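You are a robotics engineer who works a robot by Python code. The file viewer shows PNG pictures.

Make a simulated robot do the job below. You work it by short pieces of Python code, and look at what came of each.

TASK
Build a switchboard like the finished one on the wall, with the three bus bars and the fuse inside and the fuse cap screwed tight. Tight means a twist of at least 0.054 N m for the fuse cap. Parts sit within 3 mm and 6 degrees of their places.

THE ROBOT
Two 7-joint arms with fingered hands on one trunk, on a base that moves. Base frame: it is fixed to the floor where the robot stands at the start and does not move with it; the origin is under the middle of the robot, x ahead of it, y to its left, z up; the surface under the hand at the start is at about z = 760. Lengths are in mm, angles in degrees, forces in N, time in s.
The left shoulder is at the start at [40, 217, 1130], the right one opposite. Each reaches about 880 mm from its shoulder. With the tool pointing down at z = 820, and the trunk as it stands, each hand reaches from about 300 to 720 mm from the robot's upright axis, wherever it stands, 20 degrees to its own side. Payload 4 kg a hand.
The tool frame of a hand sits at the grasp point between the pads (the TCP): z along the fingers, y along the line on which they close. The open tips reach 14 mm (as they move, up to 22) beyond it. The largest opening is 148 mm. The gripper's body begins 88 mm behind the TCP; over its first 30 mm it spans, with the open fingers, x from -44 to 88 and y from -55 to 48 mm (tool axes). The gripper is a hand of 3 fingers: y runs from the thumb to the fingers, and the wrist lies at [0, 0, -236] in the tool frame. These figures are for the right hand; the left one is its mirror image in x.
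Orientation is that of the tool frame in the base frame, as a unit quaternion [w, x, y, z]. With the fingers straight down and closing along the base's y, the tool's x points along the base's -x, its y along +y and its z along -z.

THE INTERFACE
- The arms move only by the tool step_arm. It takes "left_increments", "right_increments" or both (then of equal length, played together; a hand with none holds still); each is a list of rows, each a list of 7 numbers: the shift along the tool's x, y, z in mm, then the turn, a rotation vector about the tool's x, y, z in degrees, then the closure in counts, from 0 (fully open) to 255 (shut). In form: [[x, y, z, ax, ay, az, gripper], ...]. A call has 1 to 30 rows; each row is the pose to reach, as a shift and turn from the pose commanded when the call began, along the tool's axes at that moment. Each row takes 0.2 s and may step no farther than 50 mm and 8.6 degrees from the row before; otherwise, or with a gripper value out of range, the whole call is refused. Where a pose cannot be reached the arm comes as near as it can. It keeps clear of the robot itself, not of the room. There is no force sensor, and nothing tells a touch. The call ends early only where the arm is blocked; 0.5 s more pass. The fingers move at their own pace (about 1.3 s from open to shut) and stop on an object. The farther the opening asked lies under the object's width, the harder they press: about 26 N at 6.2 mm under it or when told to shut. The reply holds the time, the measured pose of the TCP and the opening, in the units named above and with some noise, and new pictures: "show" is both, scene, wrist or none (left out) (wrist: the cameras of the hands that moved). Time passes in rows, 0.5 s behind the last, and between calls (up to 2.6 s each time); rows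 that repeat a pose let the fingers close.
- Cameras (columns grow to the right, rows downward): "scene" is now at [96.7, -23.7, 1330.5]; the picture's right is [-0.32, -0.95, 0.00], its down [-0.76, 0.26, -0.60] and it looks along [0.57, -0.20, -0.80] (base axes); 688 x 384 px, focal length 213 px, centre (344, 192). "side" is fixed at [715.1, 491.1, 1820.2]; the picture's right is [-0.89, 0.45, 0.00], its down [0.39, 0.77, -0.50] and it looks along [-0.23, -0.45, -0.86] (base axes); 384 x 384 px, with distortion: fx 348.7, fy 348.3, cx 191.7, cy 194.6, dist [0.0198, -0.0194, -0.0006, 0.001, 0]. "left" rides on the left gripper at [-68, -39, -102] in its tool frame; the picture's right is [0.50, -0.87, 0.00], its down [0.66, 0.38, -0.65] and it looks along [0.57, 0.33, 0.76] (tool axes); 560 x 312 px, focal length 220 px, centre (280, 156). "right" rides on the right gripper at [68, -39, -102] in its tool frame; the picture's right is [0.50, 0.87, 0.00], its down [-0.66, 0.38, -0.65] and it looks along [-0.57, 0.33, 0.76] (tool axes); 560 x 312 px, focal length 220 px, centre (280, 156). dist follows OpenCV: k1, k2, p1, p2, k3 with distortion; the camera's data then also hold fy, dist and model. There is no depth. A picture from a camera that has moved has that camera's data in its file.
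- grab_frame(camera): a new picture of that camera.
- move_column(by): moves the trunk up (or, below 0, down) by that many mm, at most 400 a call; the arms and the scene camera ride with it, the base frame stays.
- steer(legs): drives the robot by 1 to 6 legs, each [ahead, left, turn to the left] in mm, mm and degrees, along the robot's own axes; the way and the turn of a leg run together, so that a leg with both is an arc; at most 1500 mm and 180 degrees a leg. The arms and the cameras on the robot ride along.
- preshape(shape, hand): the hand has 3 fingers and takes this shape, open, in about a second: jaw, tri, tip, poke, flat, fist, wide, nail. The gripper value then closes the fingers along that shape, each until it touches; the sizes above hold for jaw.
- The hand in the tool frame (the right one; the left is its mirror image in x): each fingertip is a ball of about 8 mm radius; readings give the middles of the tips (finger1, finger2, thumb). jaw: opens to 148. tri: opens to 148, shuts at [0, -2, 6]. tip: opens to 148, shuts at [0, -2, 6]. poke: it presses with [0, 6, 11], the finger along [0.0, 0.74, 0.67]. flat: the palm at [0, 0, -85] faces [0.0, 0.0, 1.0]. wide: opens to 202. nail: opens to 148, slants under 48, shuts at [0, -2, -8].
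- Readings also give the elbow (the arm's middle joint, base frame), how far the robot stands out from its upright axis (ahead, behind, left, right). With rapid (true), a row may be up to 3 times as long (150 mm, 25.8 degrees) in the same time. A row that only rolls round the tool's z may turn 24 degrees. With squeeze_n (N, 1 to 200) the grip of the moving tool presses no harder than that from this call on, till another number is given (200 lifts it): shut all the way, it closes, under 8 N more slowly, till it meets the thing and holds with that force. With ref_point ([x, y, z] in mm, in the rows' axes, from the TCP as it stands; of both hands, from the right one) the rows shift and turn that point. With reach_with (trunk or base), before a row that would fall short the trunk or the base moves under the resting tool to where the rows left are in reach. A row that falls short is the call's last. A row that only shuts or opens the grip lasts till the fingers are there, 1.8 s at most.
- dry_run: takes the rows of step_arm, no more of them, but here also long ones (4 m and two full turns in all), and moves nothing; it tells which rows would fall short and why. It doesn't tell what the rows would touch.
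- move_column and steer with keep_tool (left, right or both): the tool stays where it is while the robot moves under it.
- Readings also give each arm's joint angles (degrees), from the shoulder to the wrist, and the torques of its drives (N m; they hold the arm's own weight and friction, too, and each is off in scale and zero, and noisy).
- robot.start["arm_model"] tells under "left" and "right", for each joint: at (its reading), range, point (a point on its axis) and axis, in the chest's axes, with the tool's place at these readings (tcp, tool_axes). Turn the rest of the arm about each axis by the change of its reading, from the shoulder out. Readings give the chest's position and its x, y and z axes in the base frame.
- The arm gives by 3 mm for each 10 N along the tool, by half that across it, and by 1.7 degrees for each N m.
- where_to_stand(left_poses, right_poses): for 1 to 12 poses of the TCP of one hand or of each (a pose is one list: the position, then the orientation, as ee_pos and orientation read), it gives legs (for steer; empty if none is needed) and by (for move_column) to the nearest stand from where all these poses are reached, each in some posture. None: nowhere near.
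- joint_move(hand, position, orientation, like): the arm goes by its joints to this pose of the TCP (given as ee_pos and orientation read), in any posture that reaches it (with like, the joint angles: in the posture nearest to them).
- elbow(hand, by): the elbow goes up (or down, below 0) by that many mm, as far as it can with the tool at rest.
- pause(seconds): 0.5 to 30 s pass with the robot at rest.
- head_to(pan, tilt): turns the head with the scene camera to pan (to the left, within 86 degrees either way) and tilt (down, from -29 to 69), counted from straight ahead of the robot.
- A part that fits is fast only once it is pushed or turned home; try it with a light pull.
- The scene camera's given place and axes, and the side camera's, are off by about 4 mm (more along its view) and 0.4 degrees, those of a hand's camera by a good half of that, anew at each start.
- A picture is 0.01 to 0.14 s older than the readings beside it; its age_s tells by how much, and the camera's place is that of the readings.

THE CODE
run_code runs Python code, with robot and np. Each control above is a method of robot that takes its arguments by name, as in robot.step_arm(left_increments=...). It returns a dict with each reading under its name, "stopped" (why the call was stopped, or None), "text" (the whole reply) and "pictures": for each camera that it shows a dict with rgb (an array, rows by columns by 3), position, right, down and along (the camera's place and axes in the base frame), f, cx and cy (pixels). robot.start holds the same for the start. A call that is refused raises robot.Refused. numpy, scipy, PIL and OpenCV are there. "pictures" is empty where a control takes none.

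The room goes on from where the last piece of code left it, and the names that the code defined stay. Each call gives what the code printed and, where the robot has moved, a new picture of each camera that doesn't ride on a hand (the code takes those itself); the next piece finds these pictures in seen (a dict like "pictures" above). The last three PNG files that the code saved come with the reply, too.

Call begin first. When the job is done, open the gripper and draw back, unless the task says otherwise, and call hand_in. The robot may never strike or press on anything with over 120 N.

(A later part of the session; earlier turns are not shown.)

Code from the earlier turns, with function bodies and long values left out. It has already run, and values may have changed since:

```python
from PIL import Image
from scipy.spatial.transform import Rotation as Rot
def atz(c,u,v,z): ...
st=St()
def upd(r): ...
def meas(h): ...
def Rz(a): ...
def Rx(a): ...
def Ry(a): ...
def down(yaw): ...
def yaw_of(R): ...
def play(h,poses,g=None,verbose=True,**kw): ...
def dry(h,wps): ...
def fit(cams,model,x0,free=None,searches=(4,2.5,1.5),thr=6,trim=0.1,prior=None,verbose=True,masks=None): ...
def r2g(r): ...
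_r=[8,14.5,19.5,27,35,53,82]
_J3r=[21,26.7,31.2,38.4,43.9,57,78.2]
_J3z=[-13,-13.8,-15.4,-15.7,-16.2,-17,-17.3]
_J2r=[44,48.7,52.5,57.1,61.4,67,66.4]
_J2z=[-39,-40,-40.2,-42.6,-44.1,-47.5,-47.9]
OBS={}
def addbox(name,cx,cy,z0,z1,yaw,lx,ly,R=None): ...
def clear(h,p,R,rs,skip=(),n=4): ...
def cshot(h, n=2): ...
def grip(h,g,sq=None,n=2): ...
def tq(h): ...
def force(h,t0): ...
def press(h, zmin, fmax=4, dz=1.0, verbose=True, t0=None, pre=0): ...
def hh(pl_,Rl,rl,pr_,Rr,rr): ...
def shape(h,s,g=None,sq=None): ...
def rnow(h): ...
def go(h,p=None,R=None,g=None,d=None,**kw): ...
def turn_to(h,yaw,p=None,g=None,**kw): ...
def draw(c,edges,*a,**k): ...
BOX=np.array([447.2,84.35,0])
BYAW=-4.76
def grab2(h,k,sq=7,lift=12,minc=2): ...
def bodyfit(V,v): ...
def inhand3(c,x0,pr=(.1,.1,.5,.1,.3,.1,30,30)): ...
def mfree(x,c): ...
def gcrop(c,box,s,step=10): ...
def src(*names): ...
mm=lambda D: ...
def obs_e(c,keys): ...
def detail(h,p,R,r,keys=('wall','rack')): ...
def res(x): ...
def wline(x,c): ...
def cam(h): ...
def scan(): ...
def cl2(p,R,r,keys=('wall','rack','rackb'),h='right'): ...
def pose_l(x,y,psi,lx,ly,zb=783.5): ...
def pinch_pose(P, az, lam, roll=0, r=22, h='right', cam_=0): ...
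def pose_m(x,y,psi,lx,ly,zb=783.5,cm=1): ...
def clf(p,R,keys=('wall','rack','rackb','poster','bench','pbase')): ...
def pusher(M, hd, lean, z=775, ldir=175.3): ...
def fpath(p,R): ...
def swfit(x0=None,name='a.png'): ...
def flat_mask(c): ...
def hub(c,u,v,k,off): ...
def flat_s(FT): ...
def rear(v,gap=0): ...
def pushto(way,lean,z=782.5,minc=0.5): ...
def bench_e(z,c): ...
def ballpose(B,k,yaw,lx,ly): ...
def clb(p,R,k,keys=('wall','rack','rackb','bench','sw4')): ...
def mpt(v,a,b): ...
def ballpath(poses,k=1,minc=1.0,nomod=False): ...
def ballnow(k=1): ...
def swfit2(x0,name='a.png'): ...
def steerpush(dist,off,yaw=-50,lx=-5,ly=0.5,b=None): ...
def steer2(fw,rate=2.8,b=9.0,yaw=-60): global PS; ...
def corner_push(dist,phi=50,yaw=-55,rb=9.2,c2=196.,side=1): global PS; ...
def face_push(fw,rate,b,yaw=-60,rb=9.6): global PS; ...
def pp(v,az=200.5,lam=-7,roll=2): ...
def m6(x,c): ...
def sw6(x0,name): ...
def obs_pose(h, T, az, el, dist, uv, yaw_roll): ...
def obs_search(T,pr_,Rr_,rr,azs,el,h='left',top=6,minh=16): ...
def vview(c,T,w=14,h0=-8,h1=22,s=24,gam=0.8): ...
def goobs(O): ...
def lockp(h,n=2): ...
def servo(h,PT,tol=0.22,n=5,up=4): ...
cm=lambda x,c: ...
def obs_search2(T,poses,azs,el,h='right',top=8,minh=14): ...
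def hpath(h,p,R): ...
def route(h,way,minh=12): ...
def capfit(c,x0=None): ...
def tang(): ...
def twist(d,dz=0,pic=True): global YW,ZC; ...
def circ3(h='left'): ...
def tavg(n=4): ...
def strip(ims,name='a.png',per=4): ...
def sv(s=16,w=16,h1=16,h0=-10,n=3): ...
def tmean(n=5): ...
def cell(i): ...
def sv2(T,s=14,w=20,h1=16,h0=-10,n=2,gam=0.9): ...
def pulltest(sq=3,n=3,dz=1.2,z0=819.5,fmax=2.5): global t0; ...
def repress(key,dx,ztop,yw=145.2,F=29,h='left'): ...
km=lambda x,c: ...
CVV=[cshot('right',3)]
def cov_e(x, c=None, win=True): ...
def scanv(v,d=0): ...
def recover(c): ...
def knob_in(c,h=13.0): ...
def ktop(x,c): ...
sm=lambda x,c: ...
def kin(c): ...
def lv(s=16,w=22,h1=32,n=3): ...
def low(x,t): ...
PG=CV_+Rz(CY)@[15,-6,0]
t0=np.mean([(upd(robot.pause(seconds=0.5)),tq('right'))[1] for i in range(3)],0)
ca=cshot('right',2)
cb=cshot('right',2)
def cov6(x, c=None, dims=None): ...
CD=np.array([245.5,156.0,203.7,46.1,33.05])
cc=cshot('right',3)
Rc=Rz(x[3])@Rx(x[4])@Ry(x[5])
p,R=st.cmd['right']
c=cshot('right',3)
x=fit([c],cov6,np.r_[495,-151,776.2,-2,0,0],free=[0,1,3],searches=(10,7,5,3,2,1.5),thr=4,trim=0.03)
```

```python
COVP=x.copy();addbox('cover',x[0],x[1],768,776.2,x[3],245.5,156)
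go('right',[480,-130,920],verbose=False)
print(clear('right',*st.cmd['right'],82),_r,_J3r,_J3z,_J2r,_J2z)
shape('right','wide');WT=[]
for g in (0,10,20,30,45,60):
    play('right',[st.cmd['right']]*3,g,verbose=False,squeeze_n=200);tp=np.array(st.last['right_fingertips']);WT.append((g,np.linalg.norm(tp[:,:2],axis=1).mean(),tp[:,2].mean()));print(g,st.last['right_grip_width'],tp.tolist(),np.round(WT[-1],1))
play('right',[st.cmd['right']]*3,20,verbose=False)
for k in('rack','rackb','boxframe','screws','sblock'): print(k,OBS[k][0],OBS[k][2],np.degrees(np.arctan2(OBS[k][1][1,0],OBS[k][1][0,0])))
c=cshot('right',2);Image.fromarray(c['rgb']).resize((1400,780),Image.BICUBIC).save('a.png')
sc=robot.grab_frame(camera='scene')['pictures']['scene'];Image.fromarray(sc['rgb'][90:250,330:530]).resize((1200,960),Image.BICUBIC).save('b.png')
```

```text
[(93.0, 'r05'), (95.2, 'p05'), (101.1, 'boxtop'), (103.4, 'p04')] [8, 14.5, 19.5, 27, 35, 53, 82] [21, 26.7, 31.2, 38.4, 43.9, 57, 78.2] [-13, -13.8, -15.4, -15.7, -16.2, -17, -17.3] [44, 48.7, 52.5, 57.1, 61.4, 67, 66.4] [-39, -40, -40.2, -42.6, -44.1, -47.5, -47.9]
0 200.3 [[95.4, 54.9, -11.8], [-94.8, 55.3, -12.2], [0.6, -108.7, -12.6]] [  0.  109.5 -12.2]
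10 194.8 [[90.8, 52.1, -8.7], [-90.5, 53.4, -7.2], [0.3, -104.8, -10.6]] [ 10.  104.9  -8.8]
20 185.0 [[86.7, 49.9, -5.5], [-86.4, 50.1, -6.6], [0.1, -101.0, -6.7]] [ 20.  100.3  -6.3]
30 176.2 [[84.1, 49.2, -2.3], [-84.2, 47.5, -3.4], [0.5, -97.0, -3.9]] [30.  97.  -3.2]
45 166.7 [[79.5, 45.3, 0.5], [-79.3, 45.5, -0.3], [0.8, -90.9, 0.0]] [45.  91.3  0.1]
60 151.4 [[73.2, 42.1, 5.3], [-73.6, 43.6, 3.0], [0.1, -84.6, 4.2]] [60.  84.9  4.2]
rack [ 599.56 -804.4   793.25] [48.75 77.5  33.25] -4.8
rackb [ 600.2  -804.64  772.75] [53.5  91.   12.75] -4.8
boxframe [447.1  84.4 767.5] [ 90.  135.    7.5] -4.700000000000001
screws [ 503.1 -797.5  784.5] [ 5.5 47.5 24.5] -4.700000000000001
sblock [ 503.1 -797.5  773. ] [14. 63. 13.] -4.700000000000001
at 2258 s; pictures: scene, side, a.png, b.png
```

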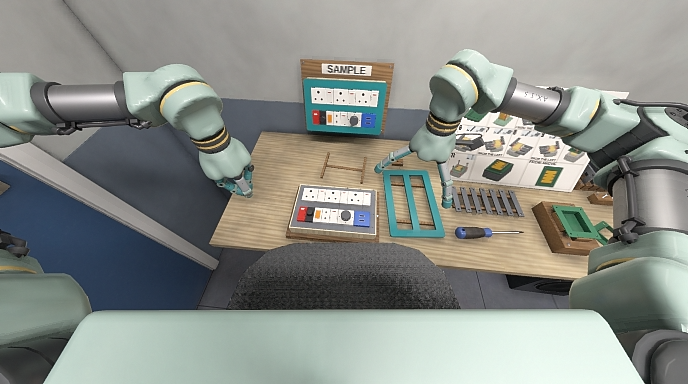

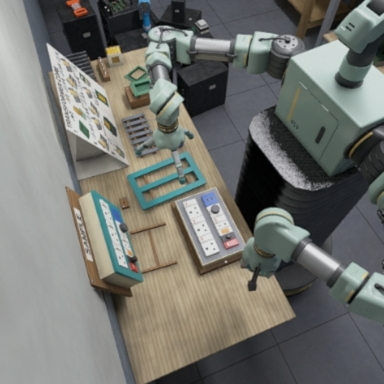

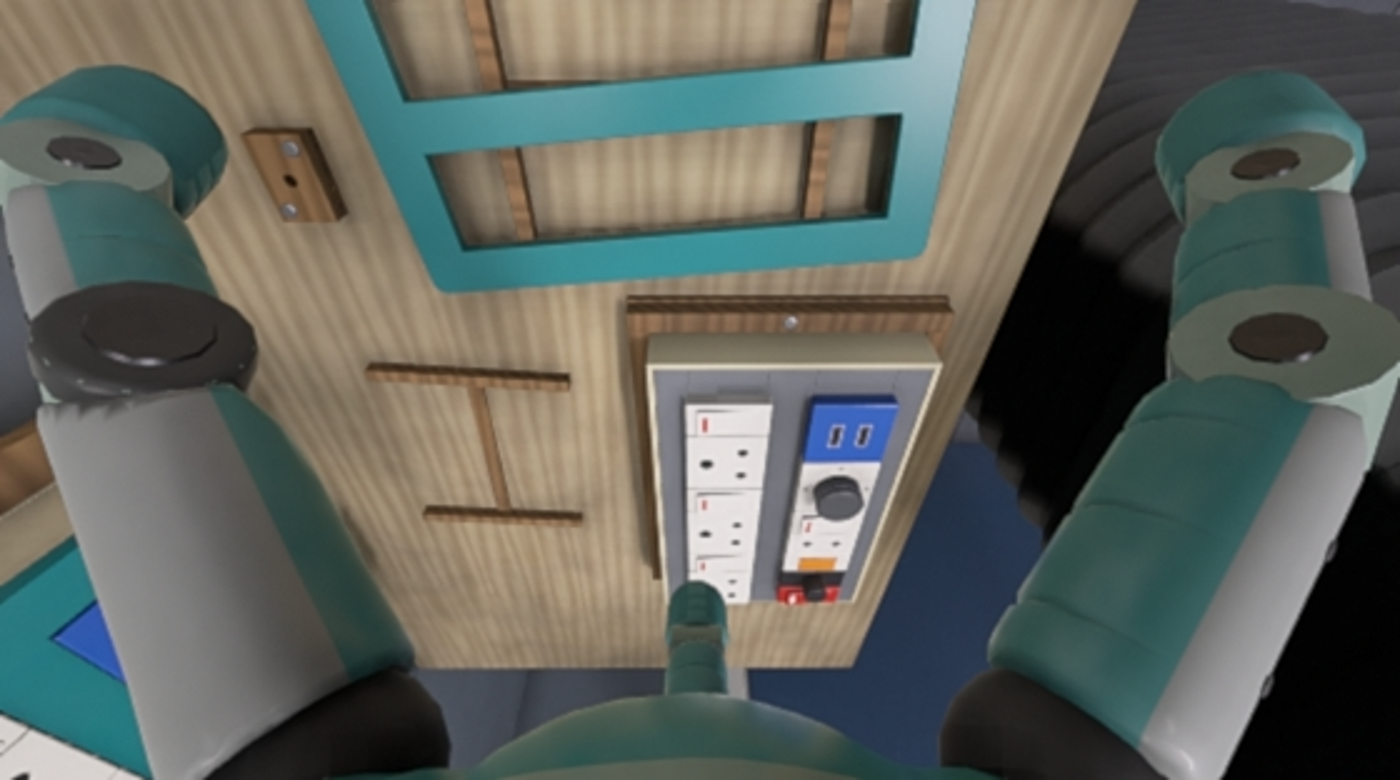

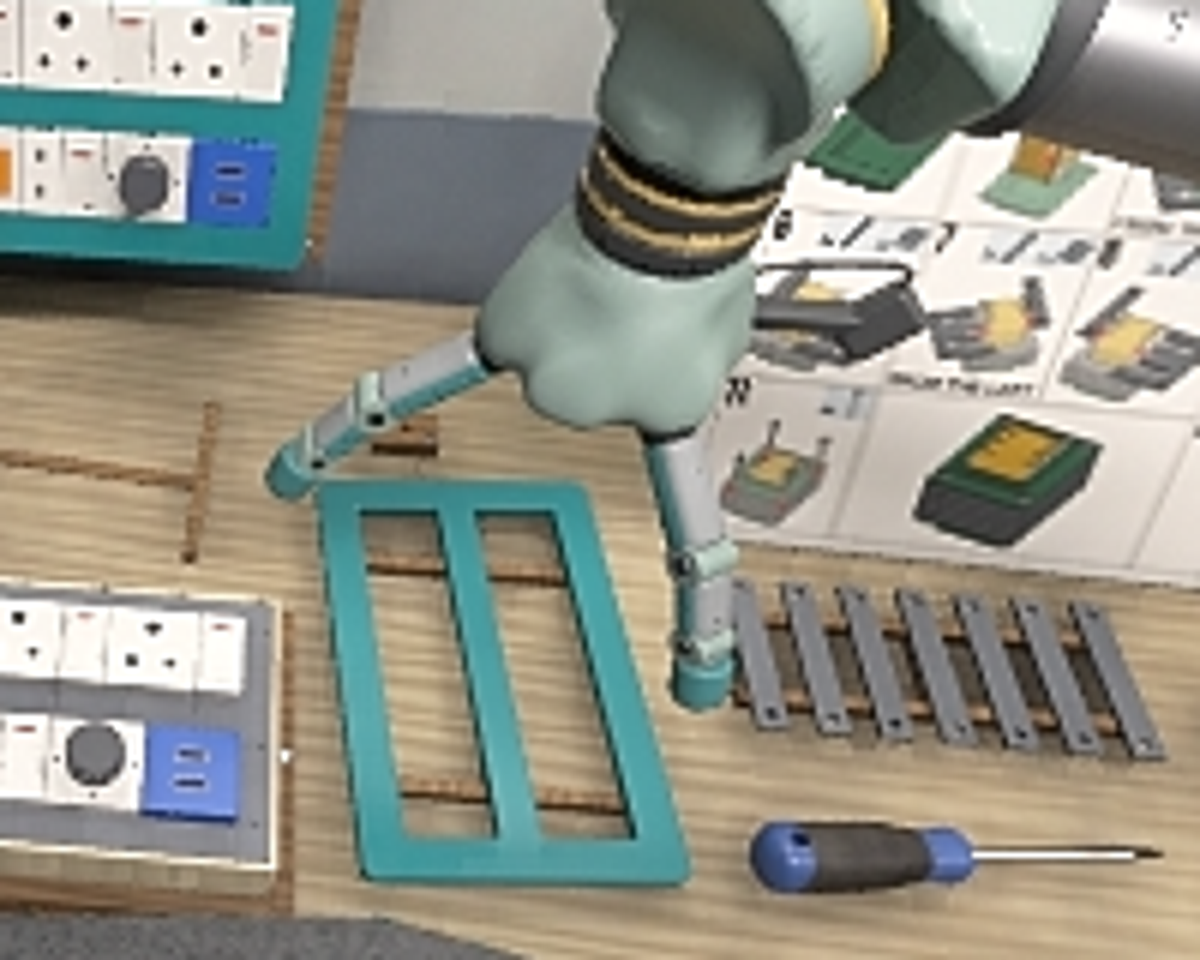

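```python
c=CVV[1]
for nm,(u,v,z) in dict(strip1=(847,768-624,768),strip2=(874,650-624,768),lam1=(853,808-624,771),lam0=(893,630-624,771),frame_far=(408,795-624,775),frame_near=(494,1013-624,775)).items(): print(nm,atz(c,u/2,v/2,z))
c=CVV[0]
for nm,(u,v,z) in dict(strip2=(842,235,768),lam_far=(866,210,771)).items(): print(nm,atz(c,u/2,v/2,z))
print('driver',atz(sc,330+752/6,90+860/6,772),'lam near',atz(sc,330+755/6,90+728/6,771))
go('right',[490,-150,920],down(60),verbose=False)
shape('right','nail');grip('right',r2g(31),200,n=3)
PG=COVP[:3]+Rz(COVP[3])@[0,-5.3,0];PG[2]=770.5
go('right',[PG[0],PG[1],790],down(COVP[3]+60),verbose=False);go('right',[PG[0],PG[1],779],step=5,verbose=False,hold=1)
L=press('right',770.5,2,dz=2);c=cshot('right',2)
x=fit([c],cov6,COVP,free=[0,1,2,3],searches=(3,2,1.5),thr=4,trim=0.03);draw(c,cov6(x),2.5).save('a.png')
```

```text
strip1 [ 480.99 -281.69  768.  ]
strip2 [ 532.48 -285.21  768.  ]
lam1 [ 458.96 -286.42  771.  ]
lam0 [ 538.93 -289.85  771.  ]
frame_far [527.97 -62.94 775.  ]
frame_near [353.97 -44.5  775.  ]
strip2 [ 540.06 -285.78  768.  ]
lam_far [ 554.74 -293.7   771.  ]
driver [ 392.13 -257.97  772.  ] lam near [ 464.88 -280.45  771.  ]
right grip 175.74324324324326 w 47.4 tips [[26.9, 14.7, -8.0], [-26.0, 14.8, -7.6], [0.7, -31.2, -5.7]]
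cmd z, read z, fk z, F
 [[775.  775.3 779.    0.    0.3  -0.1]
 [773.  772.9 777.4   0.1   0.3   0.1]
 [771.  771.  775.9  -0.    0.2   0. ]
 [770.5 770.7 775.9   0.    0.1   0. ]]
fit [ 494.6  -151.74  776.1     0.11    0.      0.  ] n 652 mad 0.26 inl 0.92
at 2267 s; pictures: scene, side, a.png
```

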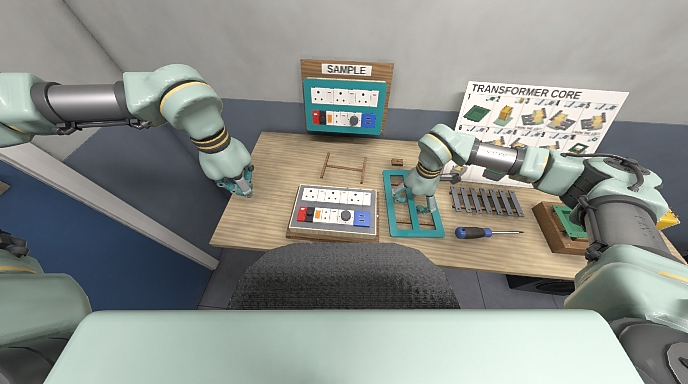

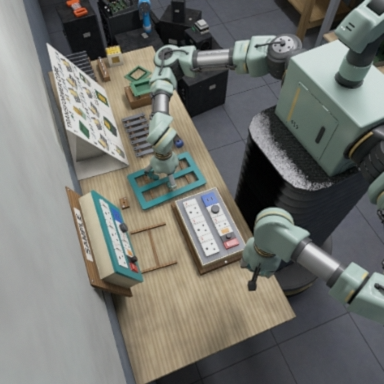

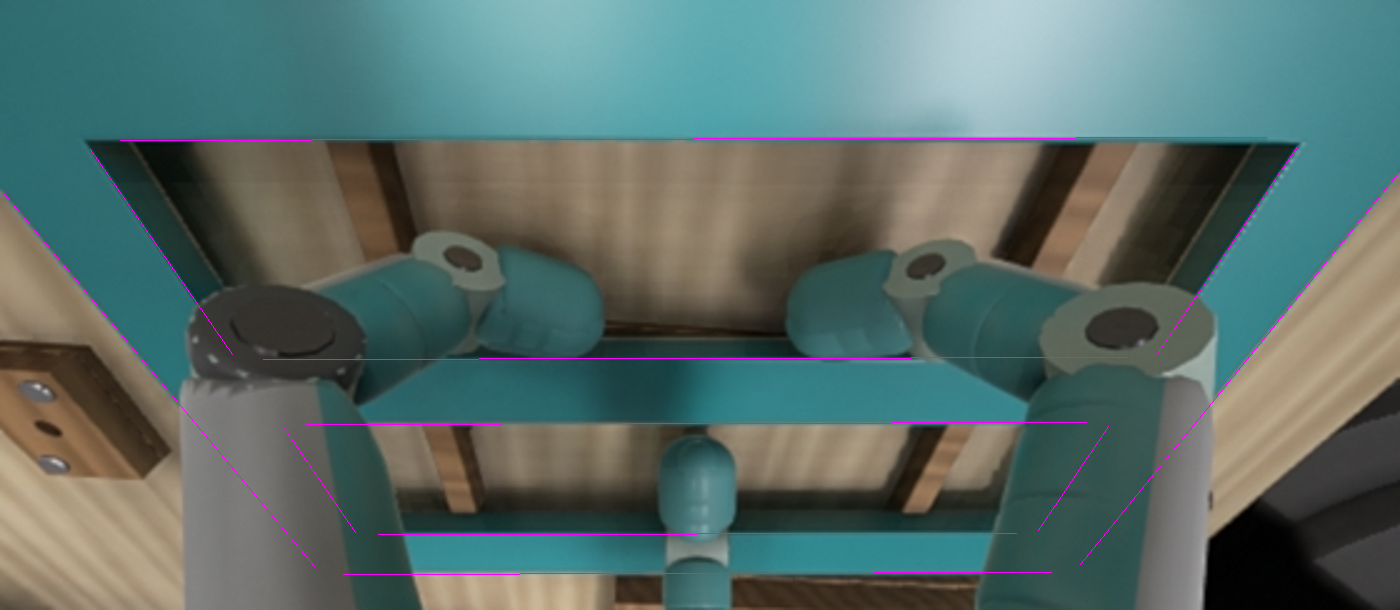

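```python
t0=np.mean([(upd(robot.pause(seconds=0.5)),tq('right'))[1] for i in range(3)],0)
for r_ in (23,19):
    grip('right',r2g(r_),200,n=3);print(np.round(rnow('right'),1),force('right',t0).round(1))
c=cshot('right',2);x=fit([c],cov6,x,searches=(4,3,2,1.5),thr=4,trim=0.03)
for k in range(2):
    go('right',d=[0,0,2.5],verbose=False,hold=1);print(meas('right')[0],force('right',t0),st.last['right_fingertips'])
    c=cshot('right',2);x=fit([c],cov6,x+[0,0,1.5,0,0,0],searches=(5,3,2,1.5),thr=4,trim=0.03)
draw(c,cov6(x),2.5).save('a.png')
```

```text
right grip 203.3108108108108 w 25.7 tips [[14.7, 7.8, -13.3], [-18.2, 9.6, -8.5], [0.2, -21.5, -9.2]]
[16.6 20.6 21.5] [ 0.2 -0.   5.2]
right grip 217.09459459459458 w 22.5 tips [[11.8, 6.8, -12.3], [-16.5, 10.3, -8.6], [-0.1, -20.1, -10.1]]
[13.6 19.5 20.1] [1.3 0.4 4.4]
fit [ 490.21 -150.14  775.42    0.03   -0.78   -1.86] n 131 mad 0.50 inl 0.63
[ 493.8 -157.9  774.2] [0.59 0.02 1.17] [[13.3, 8.4, -11.7], [-16.0, 10.6, -7.5], [-0.1, -19.0, -7.6]]
fit [ 492.7  -149.49  776.32    0.71   -0.82   -1.08] n 137 mad 0.62 inl 0.56
[ 495.1 -157.8  776.6] [ 0.7   0.26 -0.98] [[15.3, 8.9, -9.6], [-16.0, 10.6, -7.5], [0.0, -19.1, -7.2]]
fit [ 494.37 -148.73  776.56    1.13   -1.41   -0.13] n 127 mad 0.60 inl 0.57
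at 2273 s; pictures: scene, side, a.png
```

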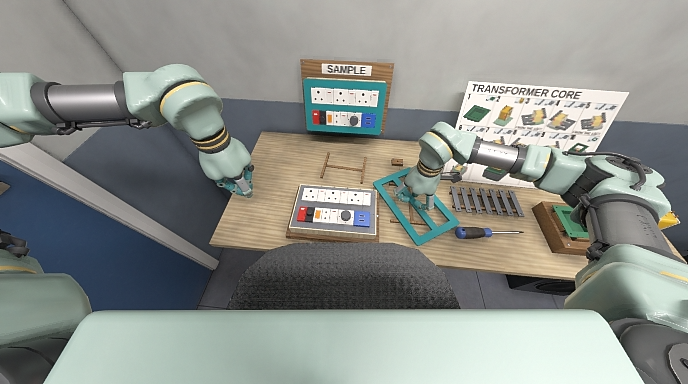

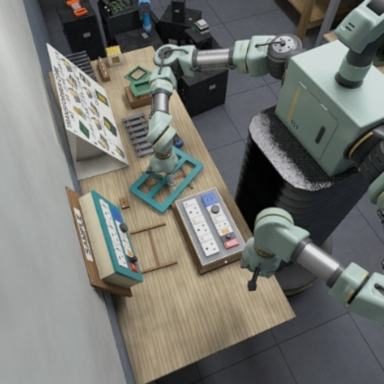

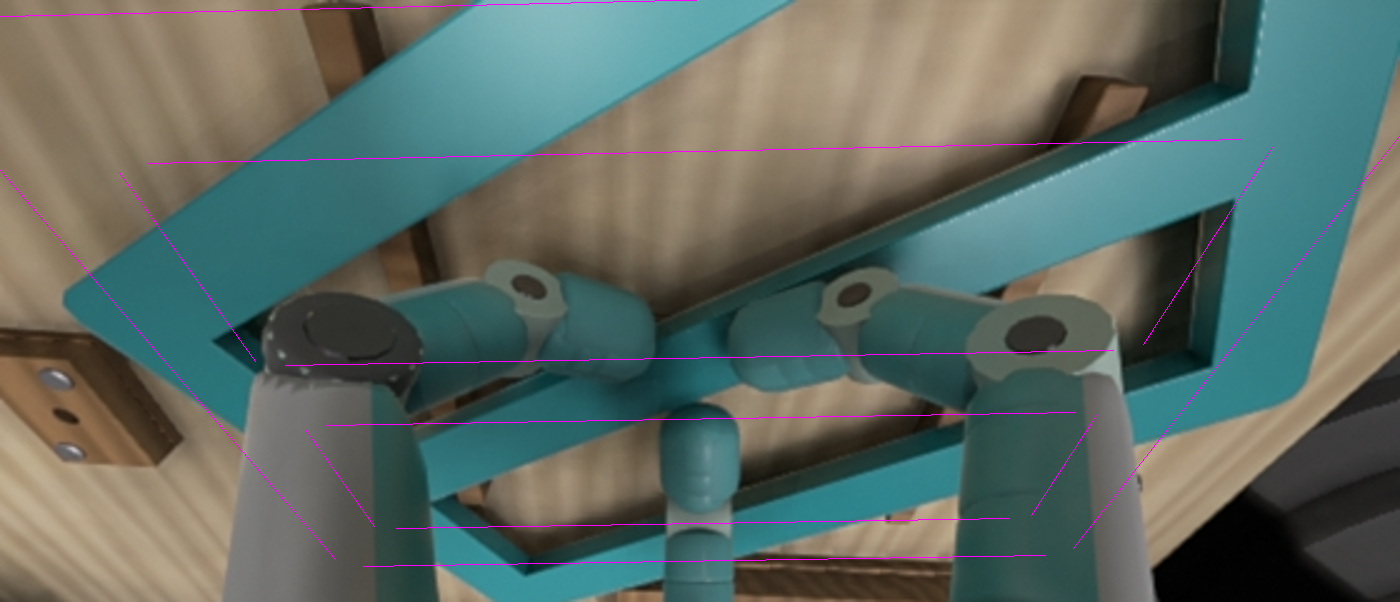

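```python
go('right',d=[0,0,-1.5],verbose=False,hold=1)
grip('right',r2g(27),None,n=3)
go('right',d=[0,0,12],step=5,verbose=False);grip('right',r2g(31),None,n=2)
go('right',[490,-170,880],verbose=False,hold=2);CX=[cshot('right',3)]
turn_to('right',150,[470,-160,900],verbose=False);go('right',hold=2,verbose=False);CX.append(cshot('right',3))
strip([Image.fromarray(c['rgb']).resize((1120,624),Image.BICUBIC) for c in CX],per=1)
A0=robot.start['pictures']['side']['rgb'];B0=robot.grab_frame(camera='side')['pictures']['side']['rgb']
strip([Image.fromarray(k[100:240,110:240]).resize((780,840),Image.BICUBIC) for k in (A0,B0)],'b.png',2)
```

```text
right grip 189.52702702702703 w 40.2 tips [[25.9, 15.1, -9.7], [-24.3, 14.2, -7.5], [0.6, -26.8, -7.9]]
right grip 175.74324324324326 w 47.4 tips [[26.0, 15.5, -8.4], [-27.2, 16.1, -8.9], [0.1, -30.9, -7.8]]
at 2282 s; pictures: scene, side, a.png, b.png
```

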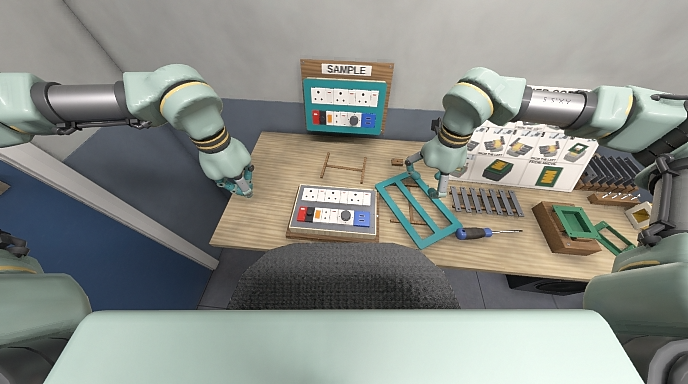

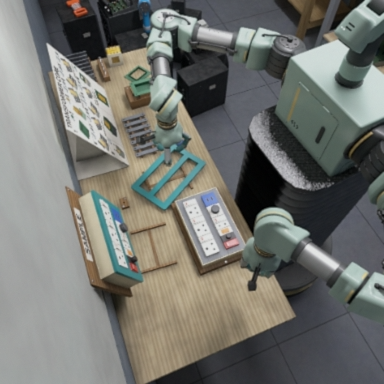

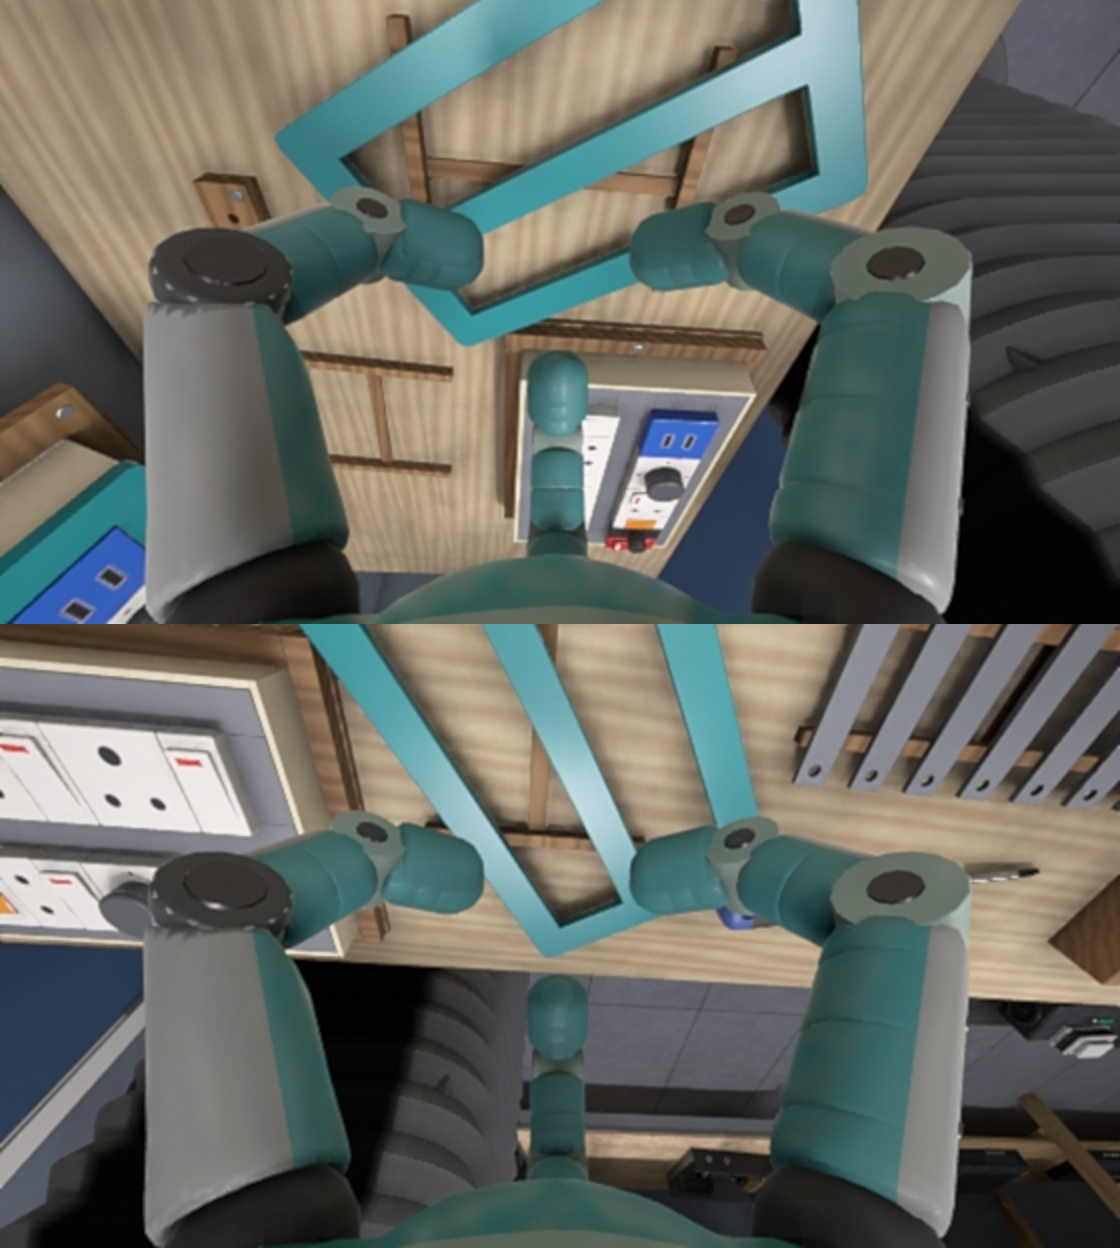

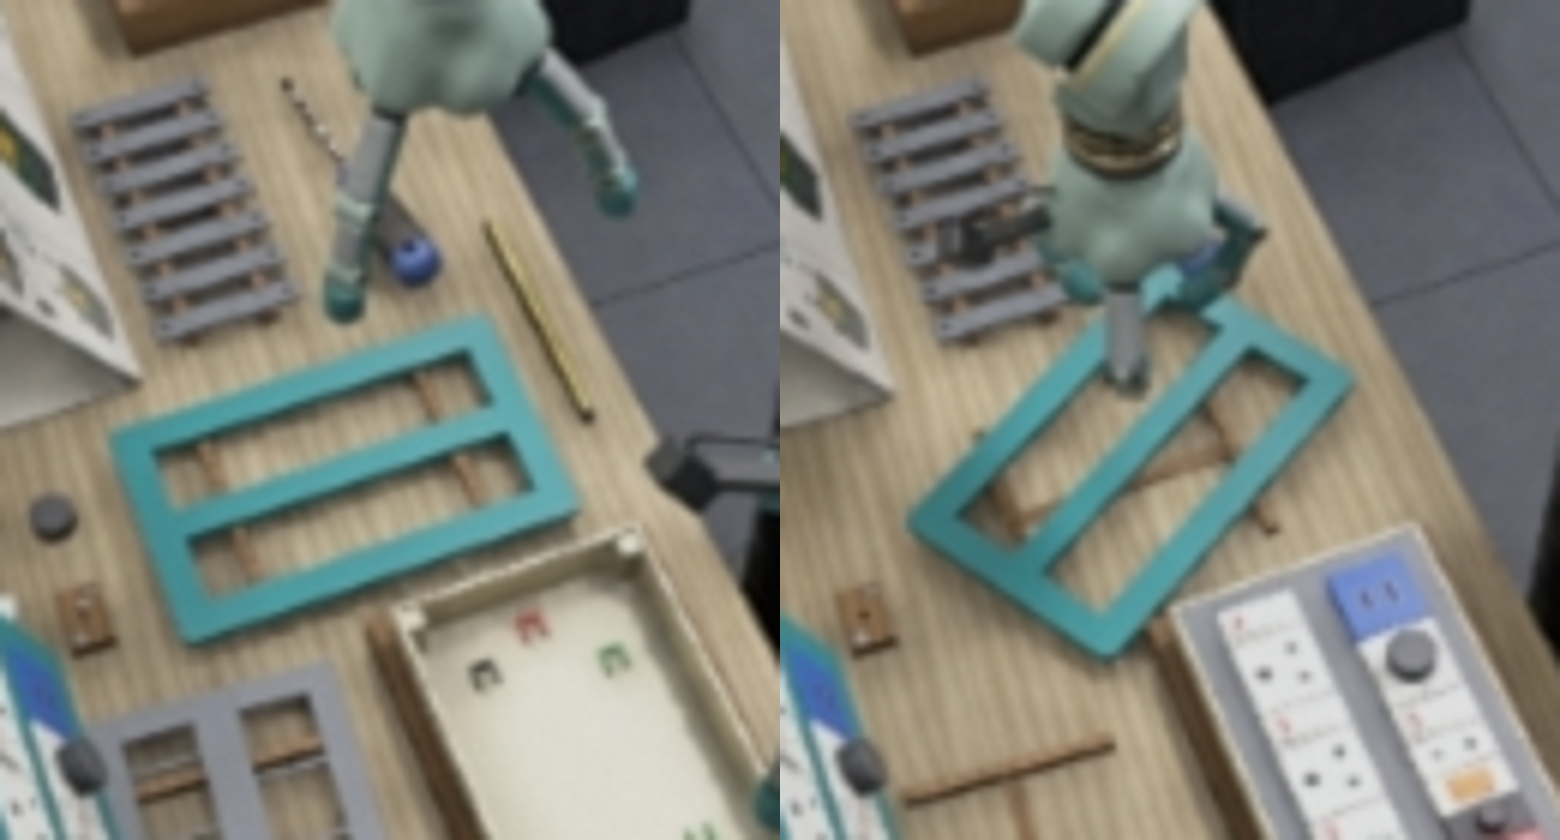

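```python
c=CX[0];a=atz(c,276/2,136/2,776);b=atz(c,469/2,349/2,776);d=atz(c,868/2,196/2,776);print(a,b,d)
ctr=(a+d)/2;yw=np.degrees(np.arctan2(*(b-d)[[1,0]]));print(ctr,yw)
COVP=fit(CX,cov6,np.r_[ctr,yw,0,0],free=[0,1,3],searches=(5,3,2,1.5),thr=4,trim=0.03)
COVP=fit(CX,cov6,COVP,searches=(2,1.5),thr=4,trim=0.03)
for nm,(k,u,v,z) in dict(farstrip_R=(0,397,16,768),nearstrip_R=(0,725,47,768),nearstrip_L=(1,427,826-624,768),nearstrip_mid=(1,540,830-624,768),lam=(1,793,783-624,771),lamstrip=(1,797,733-624,768),frame_far=(0,506,337,775),frame_near=(0,765,350,775),frame_near2=(1,388,932-624,775),fb1=(0,195,180,772),fb2=(0,257,180,772)).items(): print(nm,atz(CX[k],u/2,v/2,z))
strip([draw(c,cov6(COVP),2) for c in CX],per=1)
```

```text
[ 619.59 -179.12  776.  ] [549.52 -39.73 776.  ] [ 333.   -149.21  776.  ]
[ 476.3  -164.16  776.  ] 26.823172089014214
fit [ 478.14 -164.62  776.     27.02    0.      0.  ] n 1045 mad 0.26 inl 0.90
fit [ 478.54 -164.48  776.54   27.03   -0.23    0.4 ] n 1046 mad 0.20 inl 0.92
farstrip_R [ 555.25 -224.31  768.  ]
nearstrip_R [ 418.8  -213.32  768.  ]
nearstrip_L [432.07 -84.31 768.  ]
nearstrip_mid [ 429.53 -149.62  768.  ]
lam [ 458.51 -285.97  771.  ]
lamstrip [ 482.91 -280.75  768.  ]
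frame_far [524.12 -49.81 775.  ]
frame_near [350.76 -37.37 775.  ]
frame_near2 [357.81 -44.98 775.  ]
fb1 [ 671.73 -156.17  772.  ]
fb2 [ 640.71 -156.14  772.  ]
at 2282 s; pictures: a.png
```

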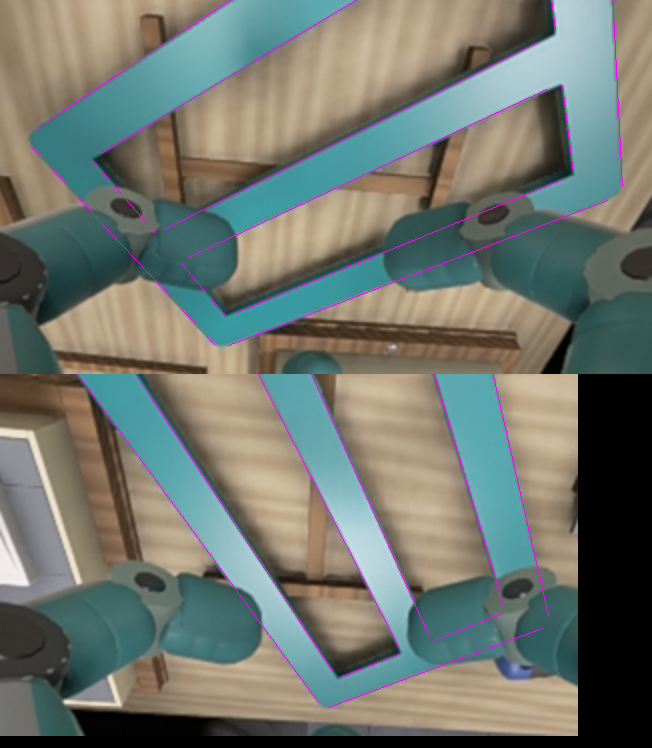

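```python
addbox('cover',COVP[0],COVP[1],768,776.2,COVP[3],245.5,156)
addbox('lams',505,-385,760,773,-4.7,100,200);addbox('strip1',425.5,-149,760,768,-5.5,10,132);addbox('strip2',560,-160,760,768,-5.5,10,132)
OBS['boxframe']=(np.array([447.1,84.4,767.5]),Rz(-4.7),np.array([92,140,7.5]))
sdc=robot.grab_frame(camera='side')['pictures']['side']
print('driver end at start',atz(sdc,110+412/6,100+262/6,775))
PG=COVP[:3]+Rz(COVP[3])@[-31.5,0,0];PG[2]=768.7;YG=COVP[3]+30;print(PG,YG)
turn_to('right',YG,[PG[0],PG[1],880],verbose=False)
shape('right','wide');grip('right',8,200,n=2)
def tipsW(h,p=None,R=None):
    p0,R0=st.cmd[h];p=p0 if p is None else p;R=R0 if R is None else R
    return np.array([p+R@np.array(t) for t in st.last[h+'_fingertips']])
def ballclear(P,r=9,n=3):
    out=[]
    for k,(c,Rb,hb) in OBS.items():
        if k=='bench': continue
        q=abs((P-c)@Rb)-hb;out.append((round(float(np.linalg.norm(np.maximum(q,0))+min(q.max(),0)-r),1),k))
    return sorted(out)[:n]
for t in tipsW('right',PG): print(t,ballclear(t))
print(dry('right',[(PG,down(YG))])[:30])
go('right',[PG[0],PG[1],795],step=12,verbose=False,hold=2);c=cshot('right',3);c['mask']=None
x=fit([c],cov6,COVP,free=[0,1,2,3],searches=(3,2,1.5),thr=4,trim=0.03)
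Image.fromarray(c['rgb']).resize((1400,780),Image.BICUBIC).save('a.png')
```

```text
driver end at start [ 387.29 -273.45  775.  ]
[ 450.48 -178.8   768.7 ] 57.03360191174252
right grip 8 w 195.2 tips [[91.6, 52.7, -9.2], [-91.9, 52.5, -9.4], [-0.1, -104.4, -10.8]]
[ 356.43 -226.97  777.9 ] [(5.5, 'cover'), (51.0, 'strip1'), (111.0, 'lams')]
[456.44 -73.13 778.1 ] [(4.6, 'cover'), (7.5, 'boxframe'), (15.5, 'strip1')]
[ 538.13 -235.52  779.5 ] [(3.8, 'cover'), (9.7, 'strip2'), (43.1, 'lams')]
every row is in reach
right fi
fit [ 478.55 -164.48  777.2    27.13   -0.23    0.4 ] n 940 mad 0.26 inl 0.86
at 2289 s; pictures: scene, side, a.png
```

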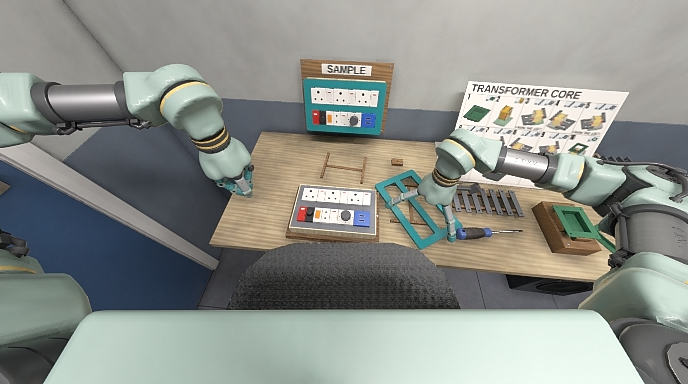

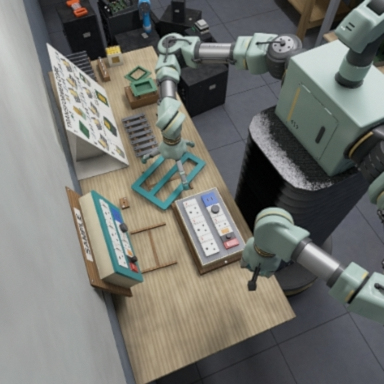

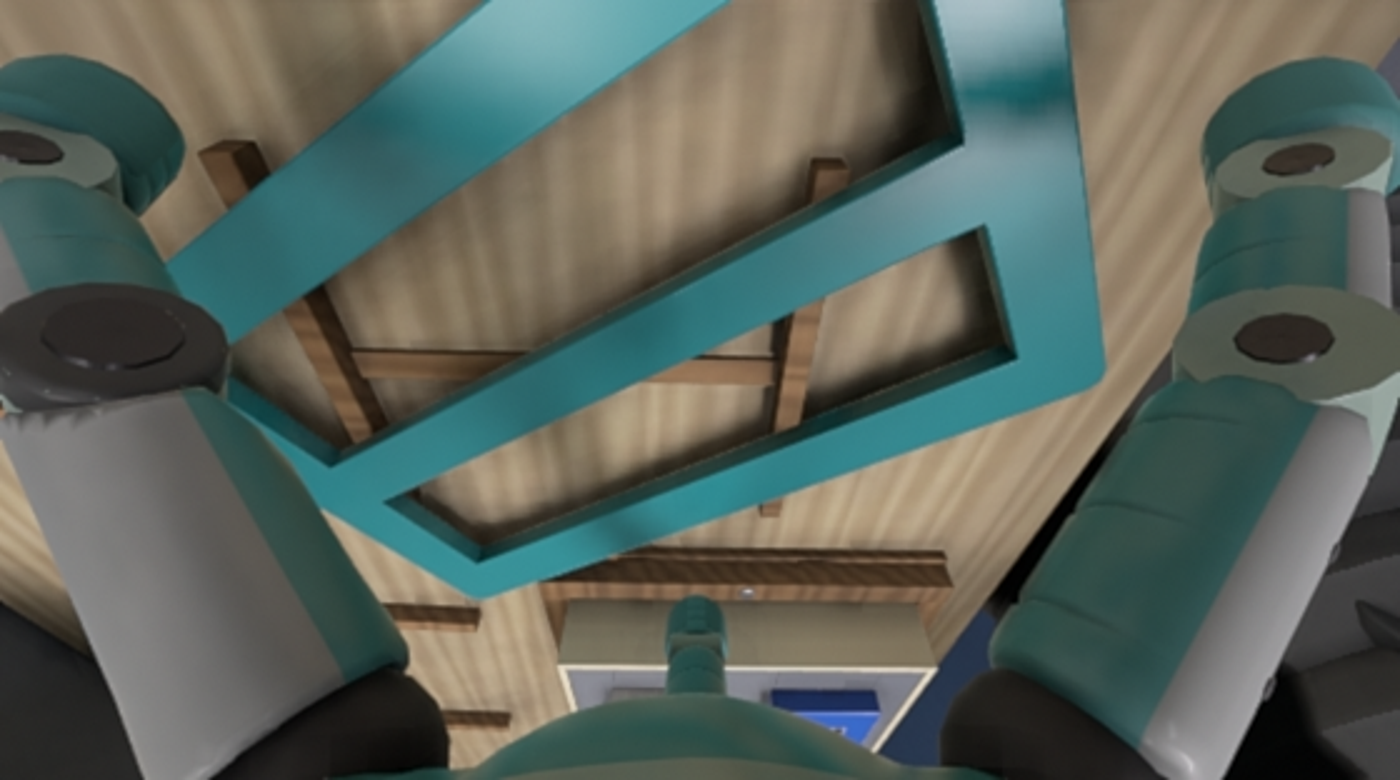

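```python
go('right',[PG[0],PG[1],784],step=5,verbose=False,hold=1)
L=press('right',769.0,2,dz=3)
t0=np.mean([(upd(robot.pause(seconds=0.5)),tq('right'))[1] for i in range(3)],0)
def covfit(x,h='right',n=2,s=(4,3,2,1.5),**kw):
    c=cshot(h,n);c['mask']=None;return fit([c],cov6,x,searches=s,thr=4,trim=0.03,**kw),c
x,ca=covfit(COVP)
grip('right',255,10,n=4);print(np.round(rnow('right'),1),force('right',t0).round(1))
x,cb=covfit(x)
strip([draw(cb,cov6(x),2.5)],per=1)
```

```text
cmd z, read z, fk z, F
 [[778.  778.8 782.6  -0.    0.1  -0.2]
 [775.  774.9 779.1  -0.1   0.1   0.3]
 [772.  773.6 776.6  -0.1   0.1   0.2]
 [769.  769.3 773.3  -0.1   0.    0.1]]
fit [ 477.35 -164.74  776.66   26.76   -0.28   -0.22] n 935 mad 0.13 inl 0.91
right grip 255 w 182.2 tips [[84.2, 48.5, -3.8], [-83.6, 48.5, -3.6], [-0.6, -97.4, -3.3]]
[97.2 96.6 97.4] [-1.1 -1.   2.9]
fit [ 478.17 -164.83  775.5    26.81   -0.24   -0.16] n 809 mad 0.13 inl 0.83
at 2296 s; pictures: scene, side, a.png
```

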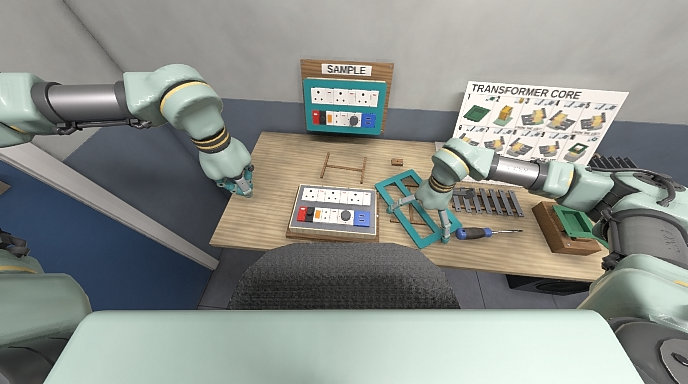

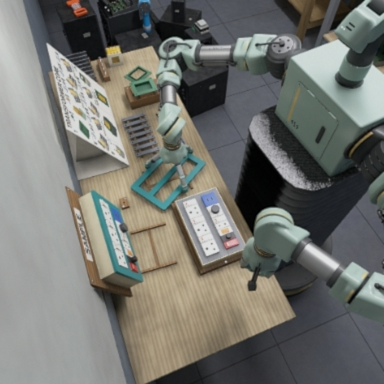

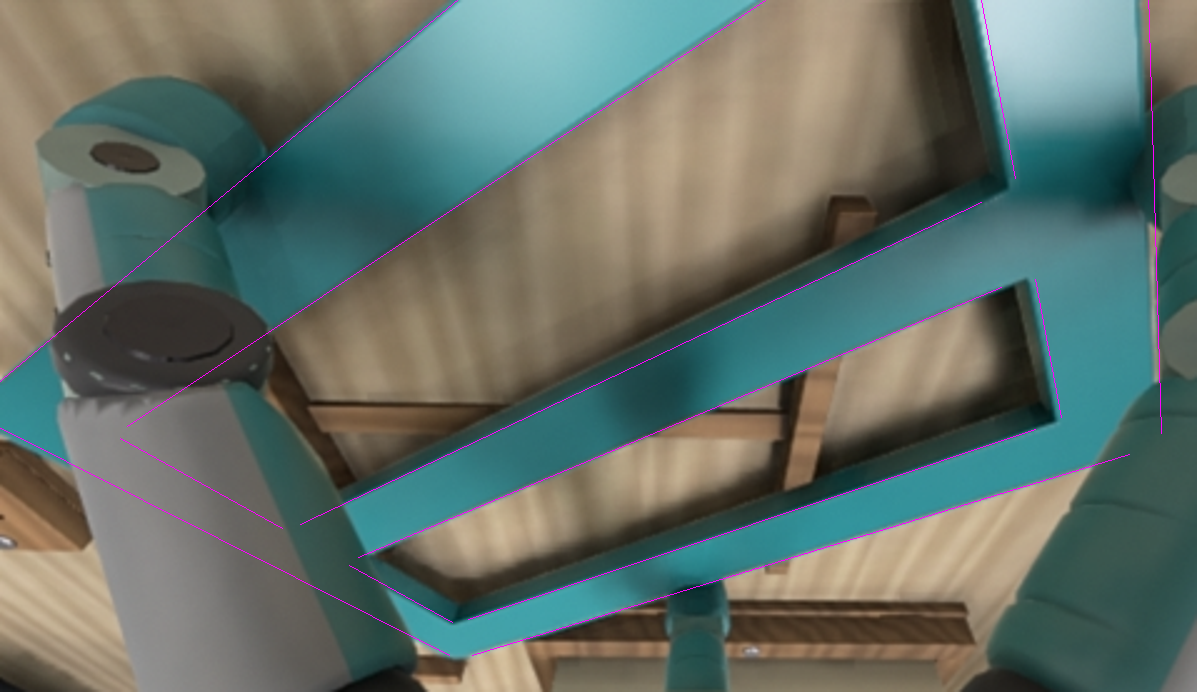

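```python
x,cb=covfit(x+[1.5,0.7,0,0,0,0],s=(5,3,2,1.5))
for k in range(4):
    go('right',d=[0,0,2],verbose=False,hold=1);print(st.cmd['right'][0][2],force('right',t0).round(1),st.last['right_fingertips'])
    x,cb=covfit(x+[0,0,1.5,0,0,0],s=(5,3,2,1.5))
strip([draw(cb,cov6(x),2.5)],per=1)
```

```text
fit [ 479.03 -164.44  775.59   26.78   -0.31   -0.19] n 854 mad 0.14 inl 0.88
771.0 [-0.2  0.9 -0.5] [[84.2, 48.5, -3.8], [-84.0, 47.3, -4.0], [0.0, -97.6, -5.4]]
fit [ 479.38 -164.49  777.28   26.64   -0.33   -0.29] n 897 mad 0.14 inl 0.85
773.0 [ 0.4  0.4 -2.2] [[84.2, 48.5, -3.8], [-84.0, 47.3, -4.0], [0.0, -98.5, -5.0]]
fit [ 479.52 -164.5   779.28   26.61   -0.42   -0.29] n 892 mad 0.12 inl 0.86
775.0 [ 0.2  0.1 -1.8] [[84.2, 48.5, -3.8], [-84.0, 47.3, -4.0], [0.0, -98.5, -5.0]]
fit [ 479.86 -164.61  781.15   26.54   -0.62   -0.36] n 857 mad 0.13 inl 0.91
777.0 [-0.3 -0.2 -0.7] [[83.0, 48.2, -3.3], [-84.0, 47.3, -4.0], [0.0, -98.5, -5.0]]
fit [ 479.88 -164.41  782.96   26.44   -0.68   -0.29] n 895 mad 0.14 inl 0.90
at 2299 s; pictures: scene, side, a.png
```

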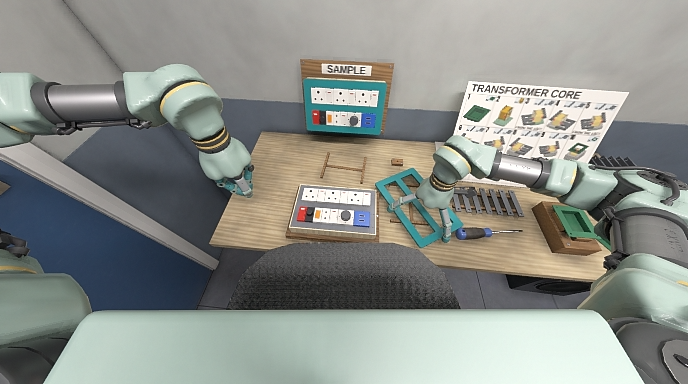

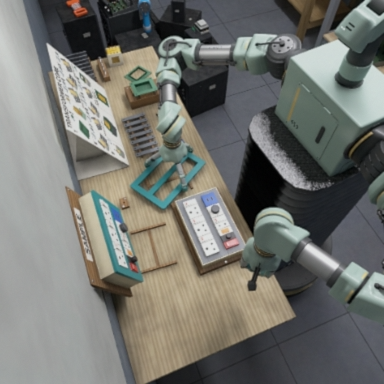

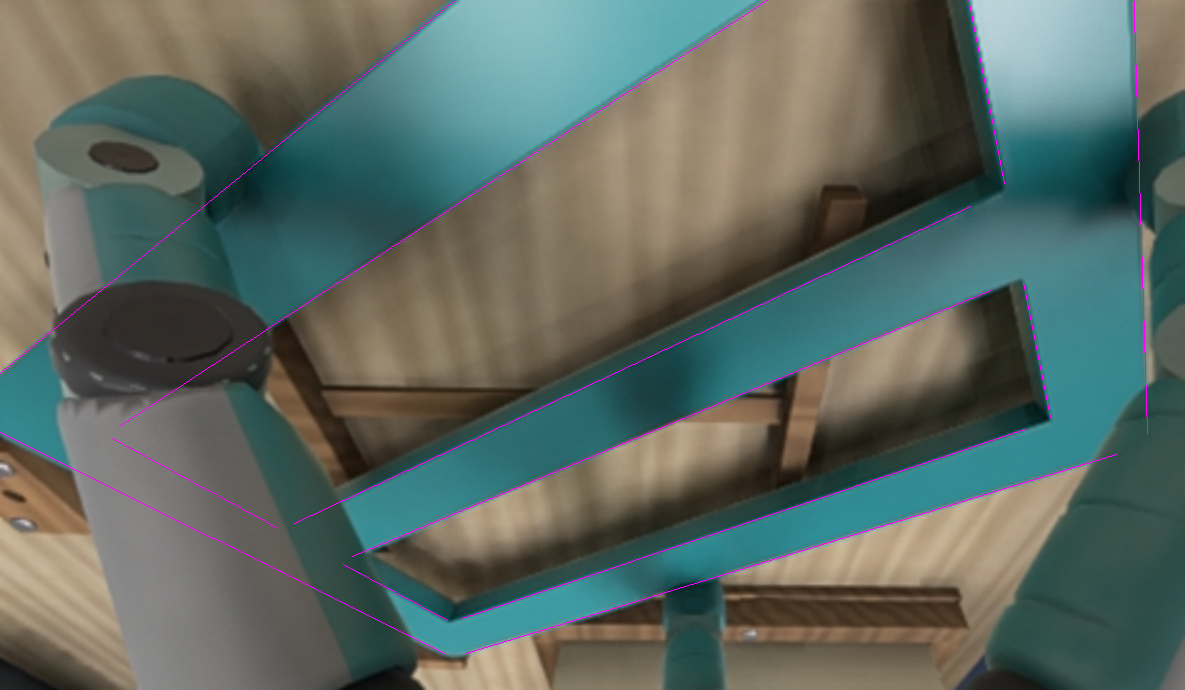

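```python
for k in range(5):
    print('t',st.last['time'],end=' ');x,cb=covfit(x,s=(4,2,1.5),n=1)
    upd(robot.pause(seconds=1.5))
print(st.last['right_fingertips'],force('right',t0))
```

```text
t 2298.6 fit [ 479.92 -164.42  783.02   26.44   -0.73   -0.29] n 878 mad 0.14 inl 0.91
t 2300.1 fit [ 479.52 -164.38  782.85   26.54   -0.28    0.  ] n 908 mad 0.13 inl 0.89
t 2301.6 fit [ 479.48 -164.42  782.87   26.53   -0.36    0.02] n 905 mad 0.13 inl 0.89
t 2303.1 fit [ 479.48 -164.71  782.78   26.68   -0.69    0.09] n 900 mad 0.13 inl 0.90
t 2304.6 fit [ 479.55 -164.63  782.88   26.54   -0.62    0.02] n 890 mad 0.13 inl 0.91
[[83.7, 47.8, -3.7], [-84.0, 47.3, -4.0], [0.0, -96.4, -3.2]] [-0.12 -0.04 -0.88]
at 2306 s; pictures: scene, side
```

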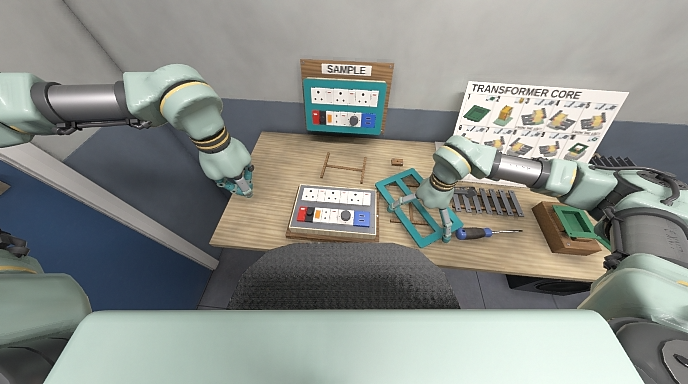

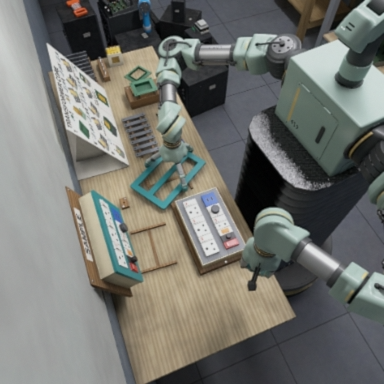

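```python
def inh(x,p,R):
    Rc=Rz(x[3])@Rx(x[4])@Ry(x[5]);return R.T@(x[:3]-p),R.T@Rc
def from_inh(I,p,R):
    Rc=R@I[1];e=Rot.from_matrix(Rc).as_euler('ZXY',degrees=True);return np.r_[p+R@I[0],e]
IH=inh(x,*st.cmd['right']);print(IH[0])
for z in (800,852):
    go('right',[PG[0],PG[1],z],step=8,verbose=False,hold=1)
    x,cb=covfit(from_inh(IH,*st.cmd['right']));print(inh(x,*st.cmd['right'])[0],st.last['right_fingertips'])
    if fit.inl<0.7: break
IH=inh(x,*st.cmd['right'])
def tcp_cov(top,yaw,I=None):
    I=I or IH;R=Rz(yaw)@I[1].T;return np.asarray(top)-R@I[0],R
pT,RT=tcp_cov([BOX[0],BOX[1],858],BYAW+90);print(pT,yaw_of(RT),RT[:,2],dry('right',[(pT,RT),(pT-[0,0,50],RT)])[:30],hh(*st.cmd['left'],10,pT,RT,82))
strip([draw(cb,cov6(x),2.5)],per=1)
```

```text
[-27.7  -16.67  -5.88]
fit [ 479.48 -164.64  805.74   26.56   -0.54   -0.  ] n 936 mad 0.18 inl 0.89
[-27.66 -16.62  -5.74] [[83.7, 47.8, -3.7], [-84.0, 47.3, -4.0], [-0.9, -98.5, -3.7]]
fit [ 479.85 -164.71  858.05   26.53   -0.87   -0.16] n 910 mad 0.17 inl 0.90
[-27.8  -16.98  -6.05] [[83.7, 47.8, -3.7], [-83.8, 46.8, -4.0], [0.0, -98.2, -4.7]]
[443.89  51.93 852.06] 115.7399450276413 [-0.02 -0.   -1.  ] every row is in reach
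right fi 121.44338319540861
at 2310 s; pictures: scene, side, a.png
```

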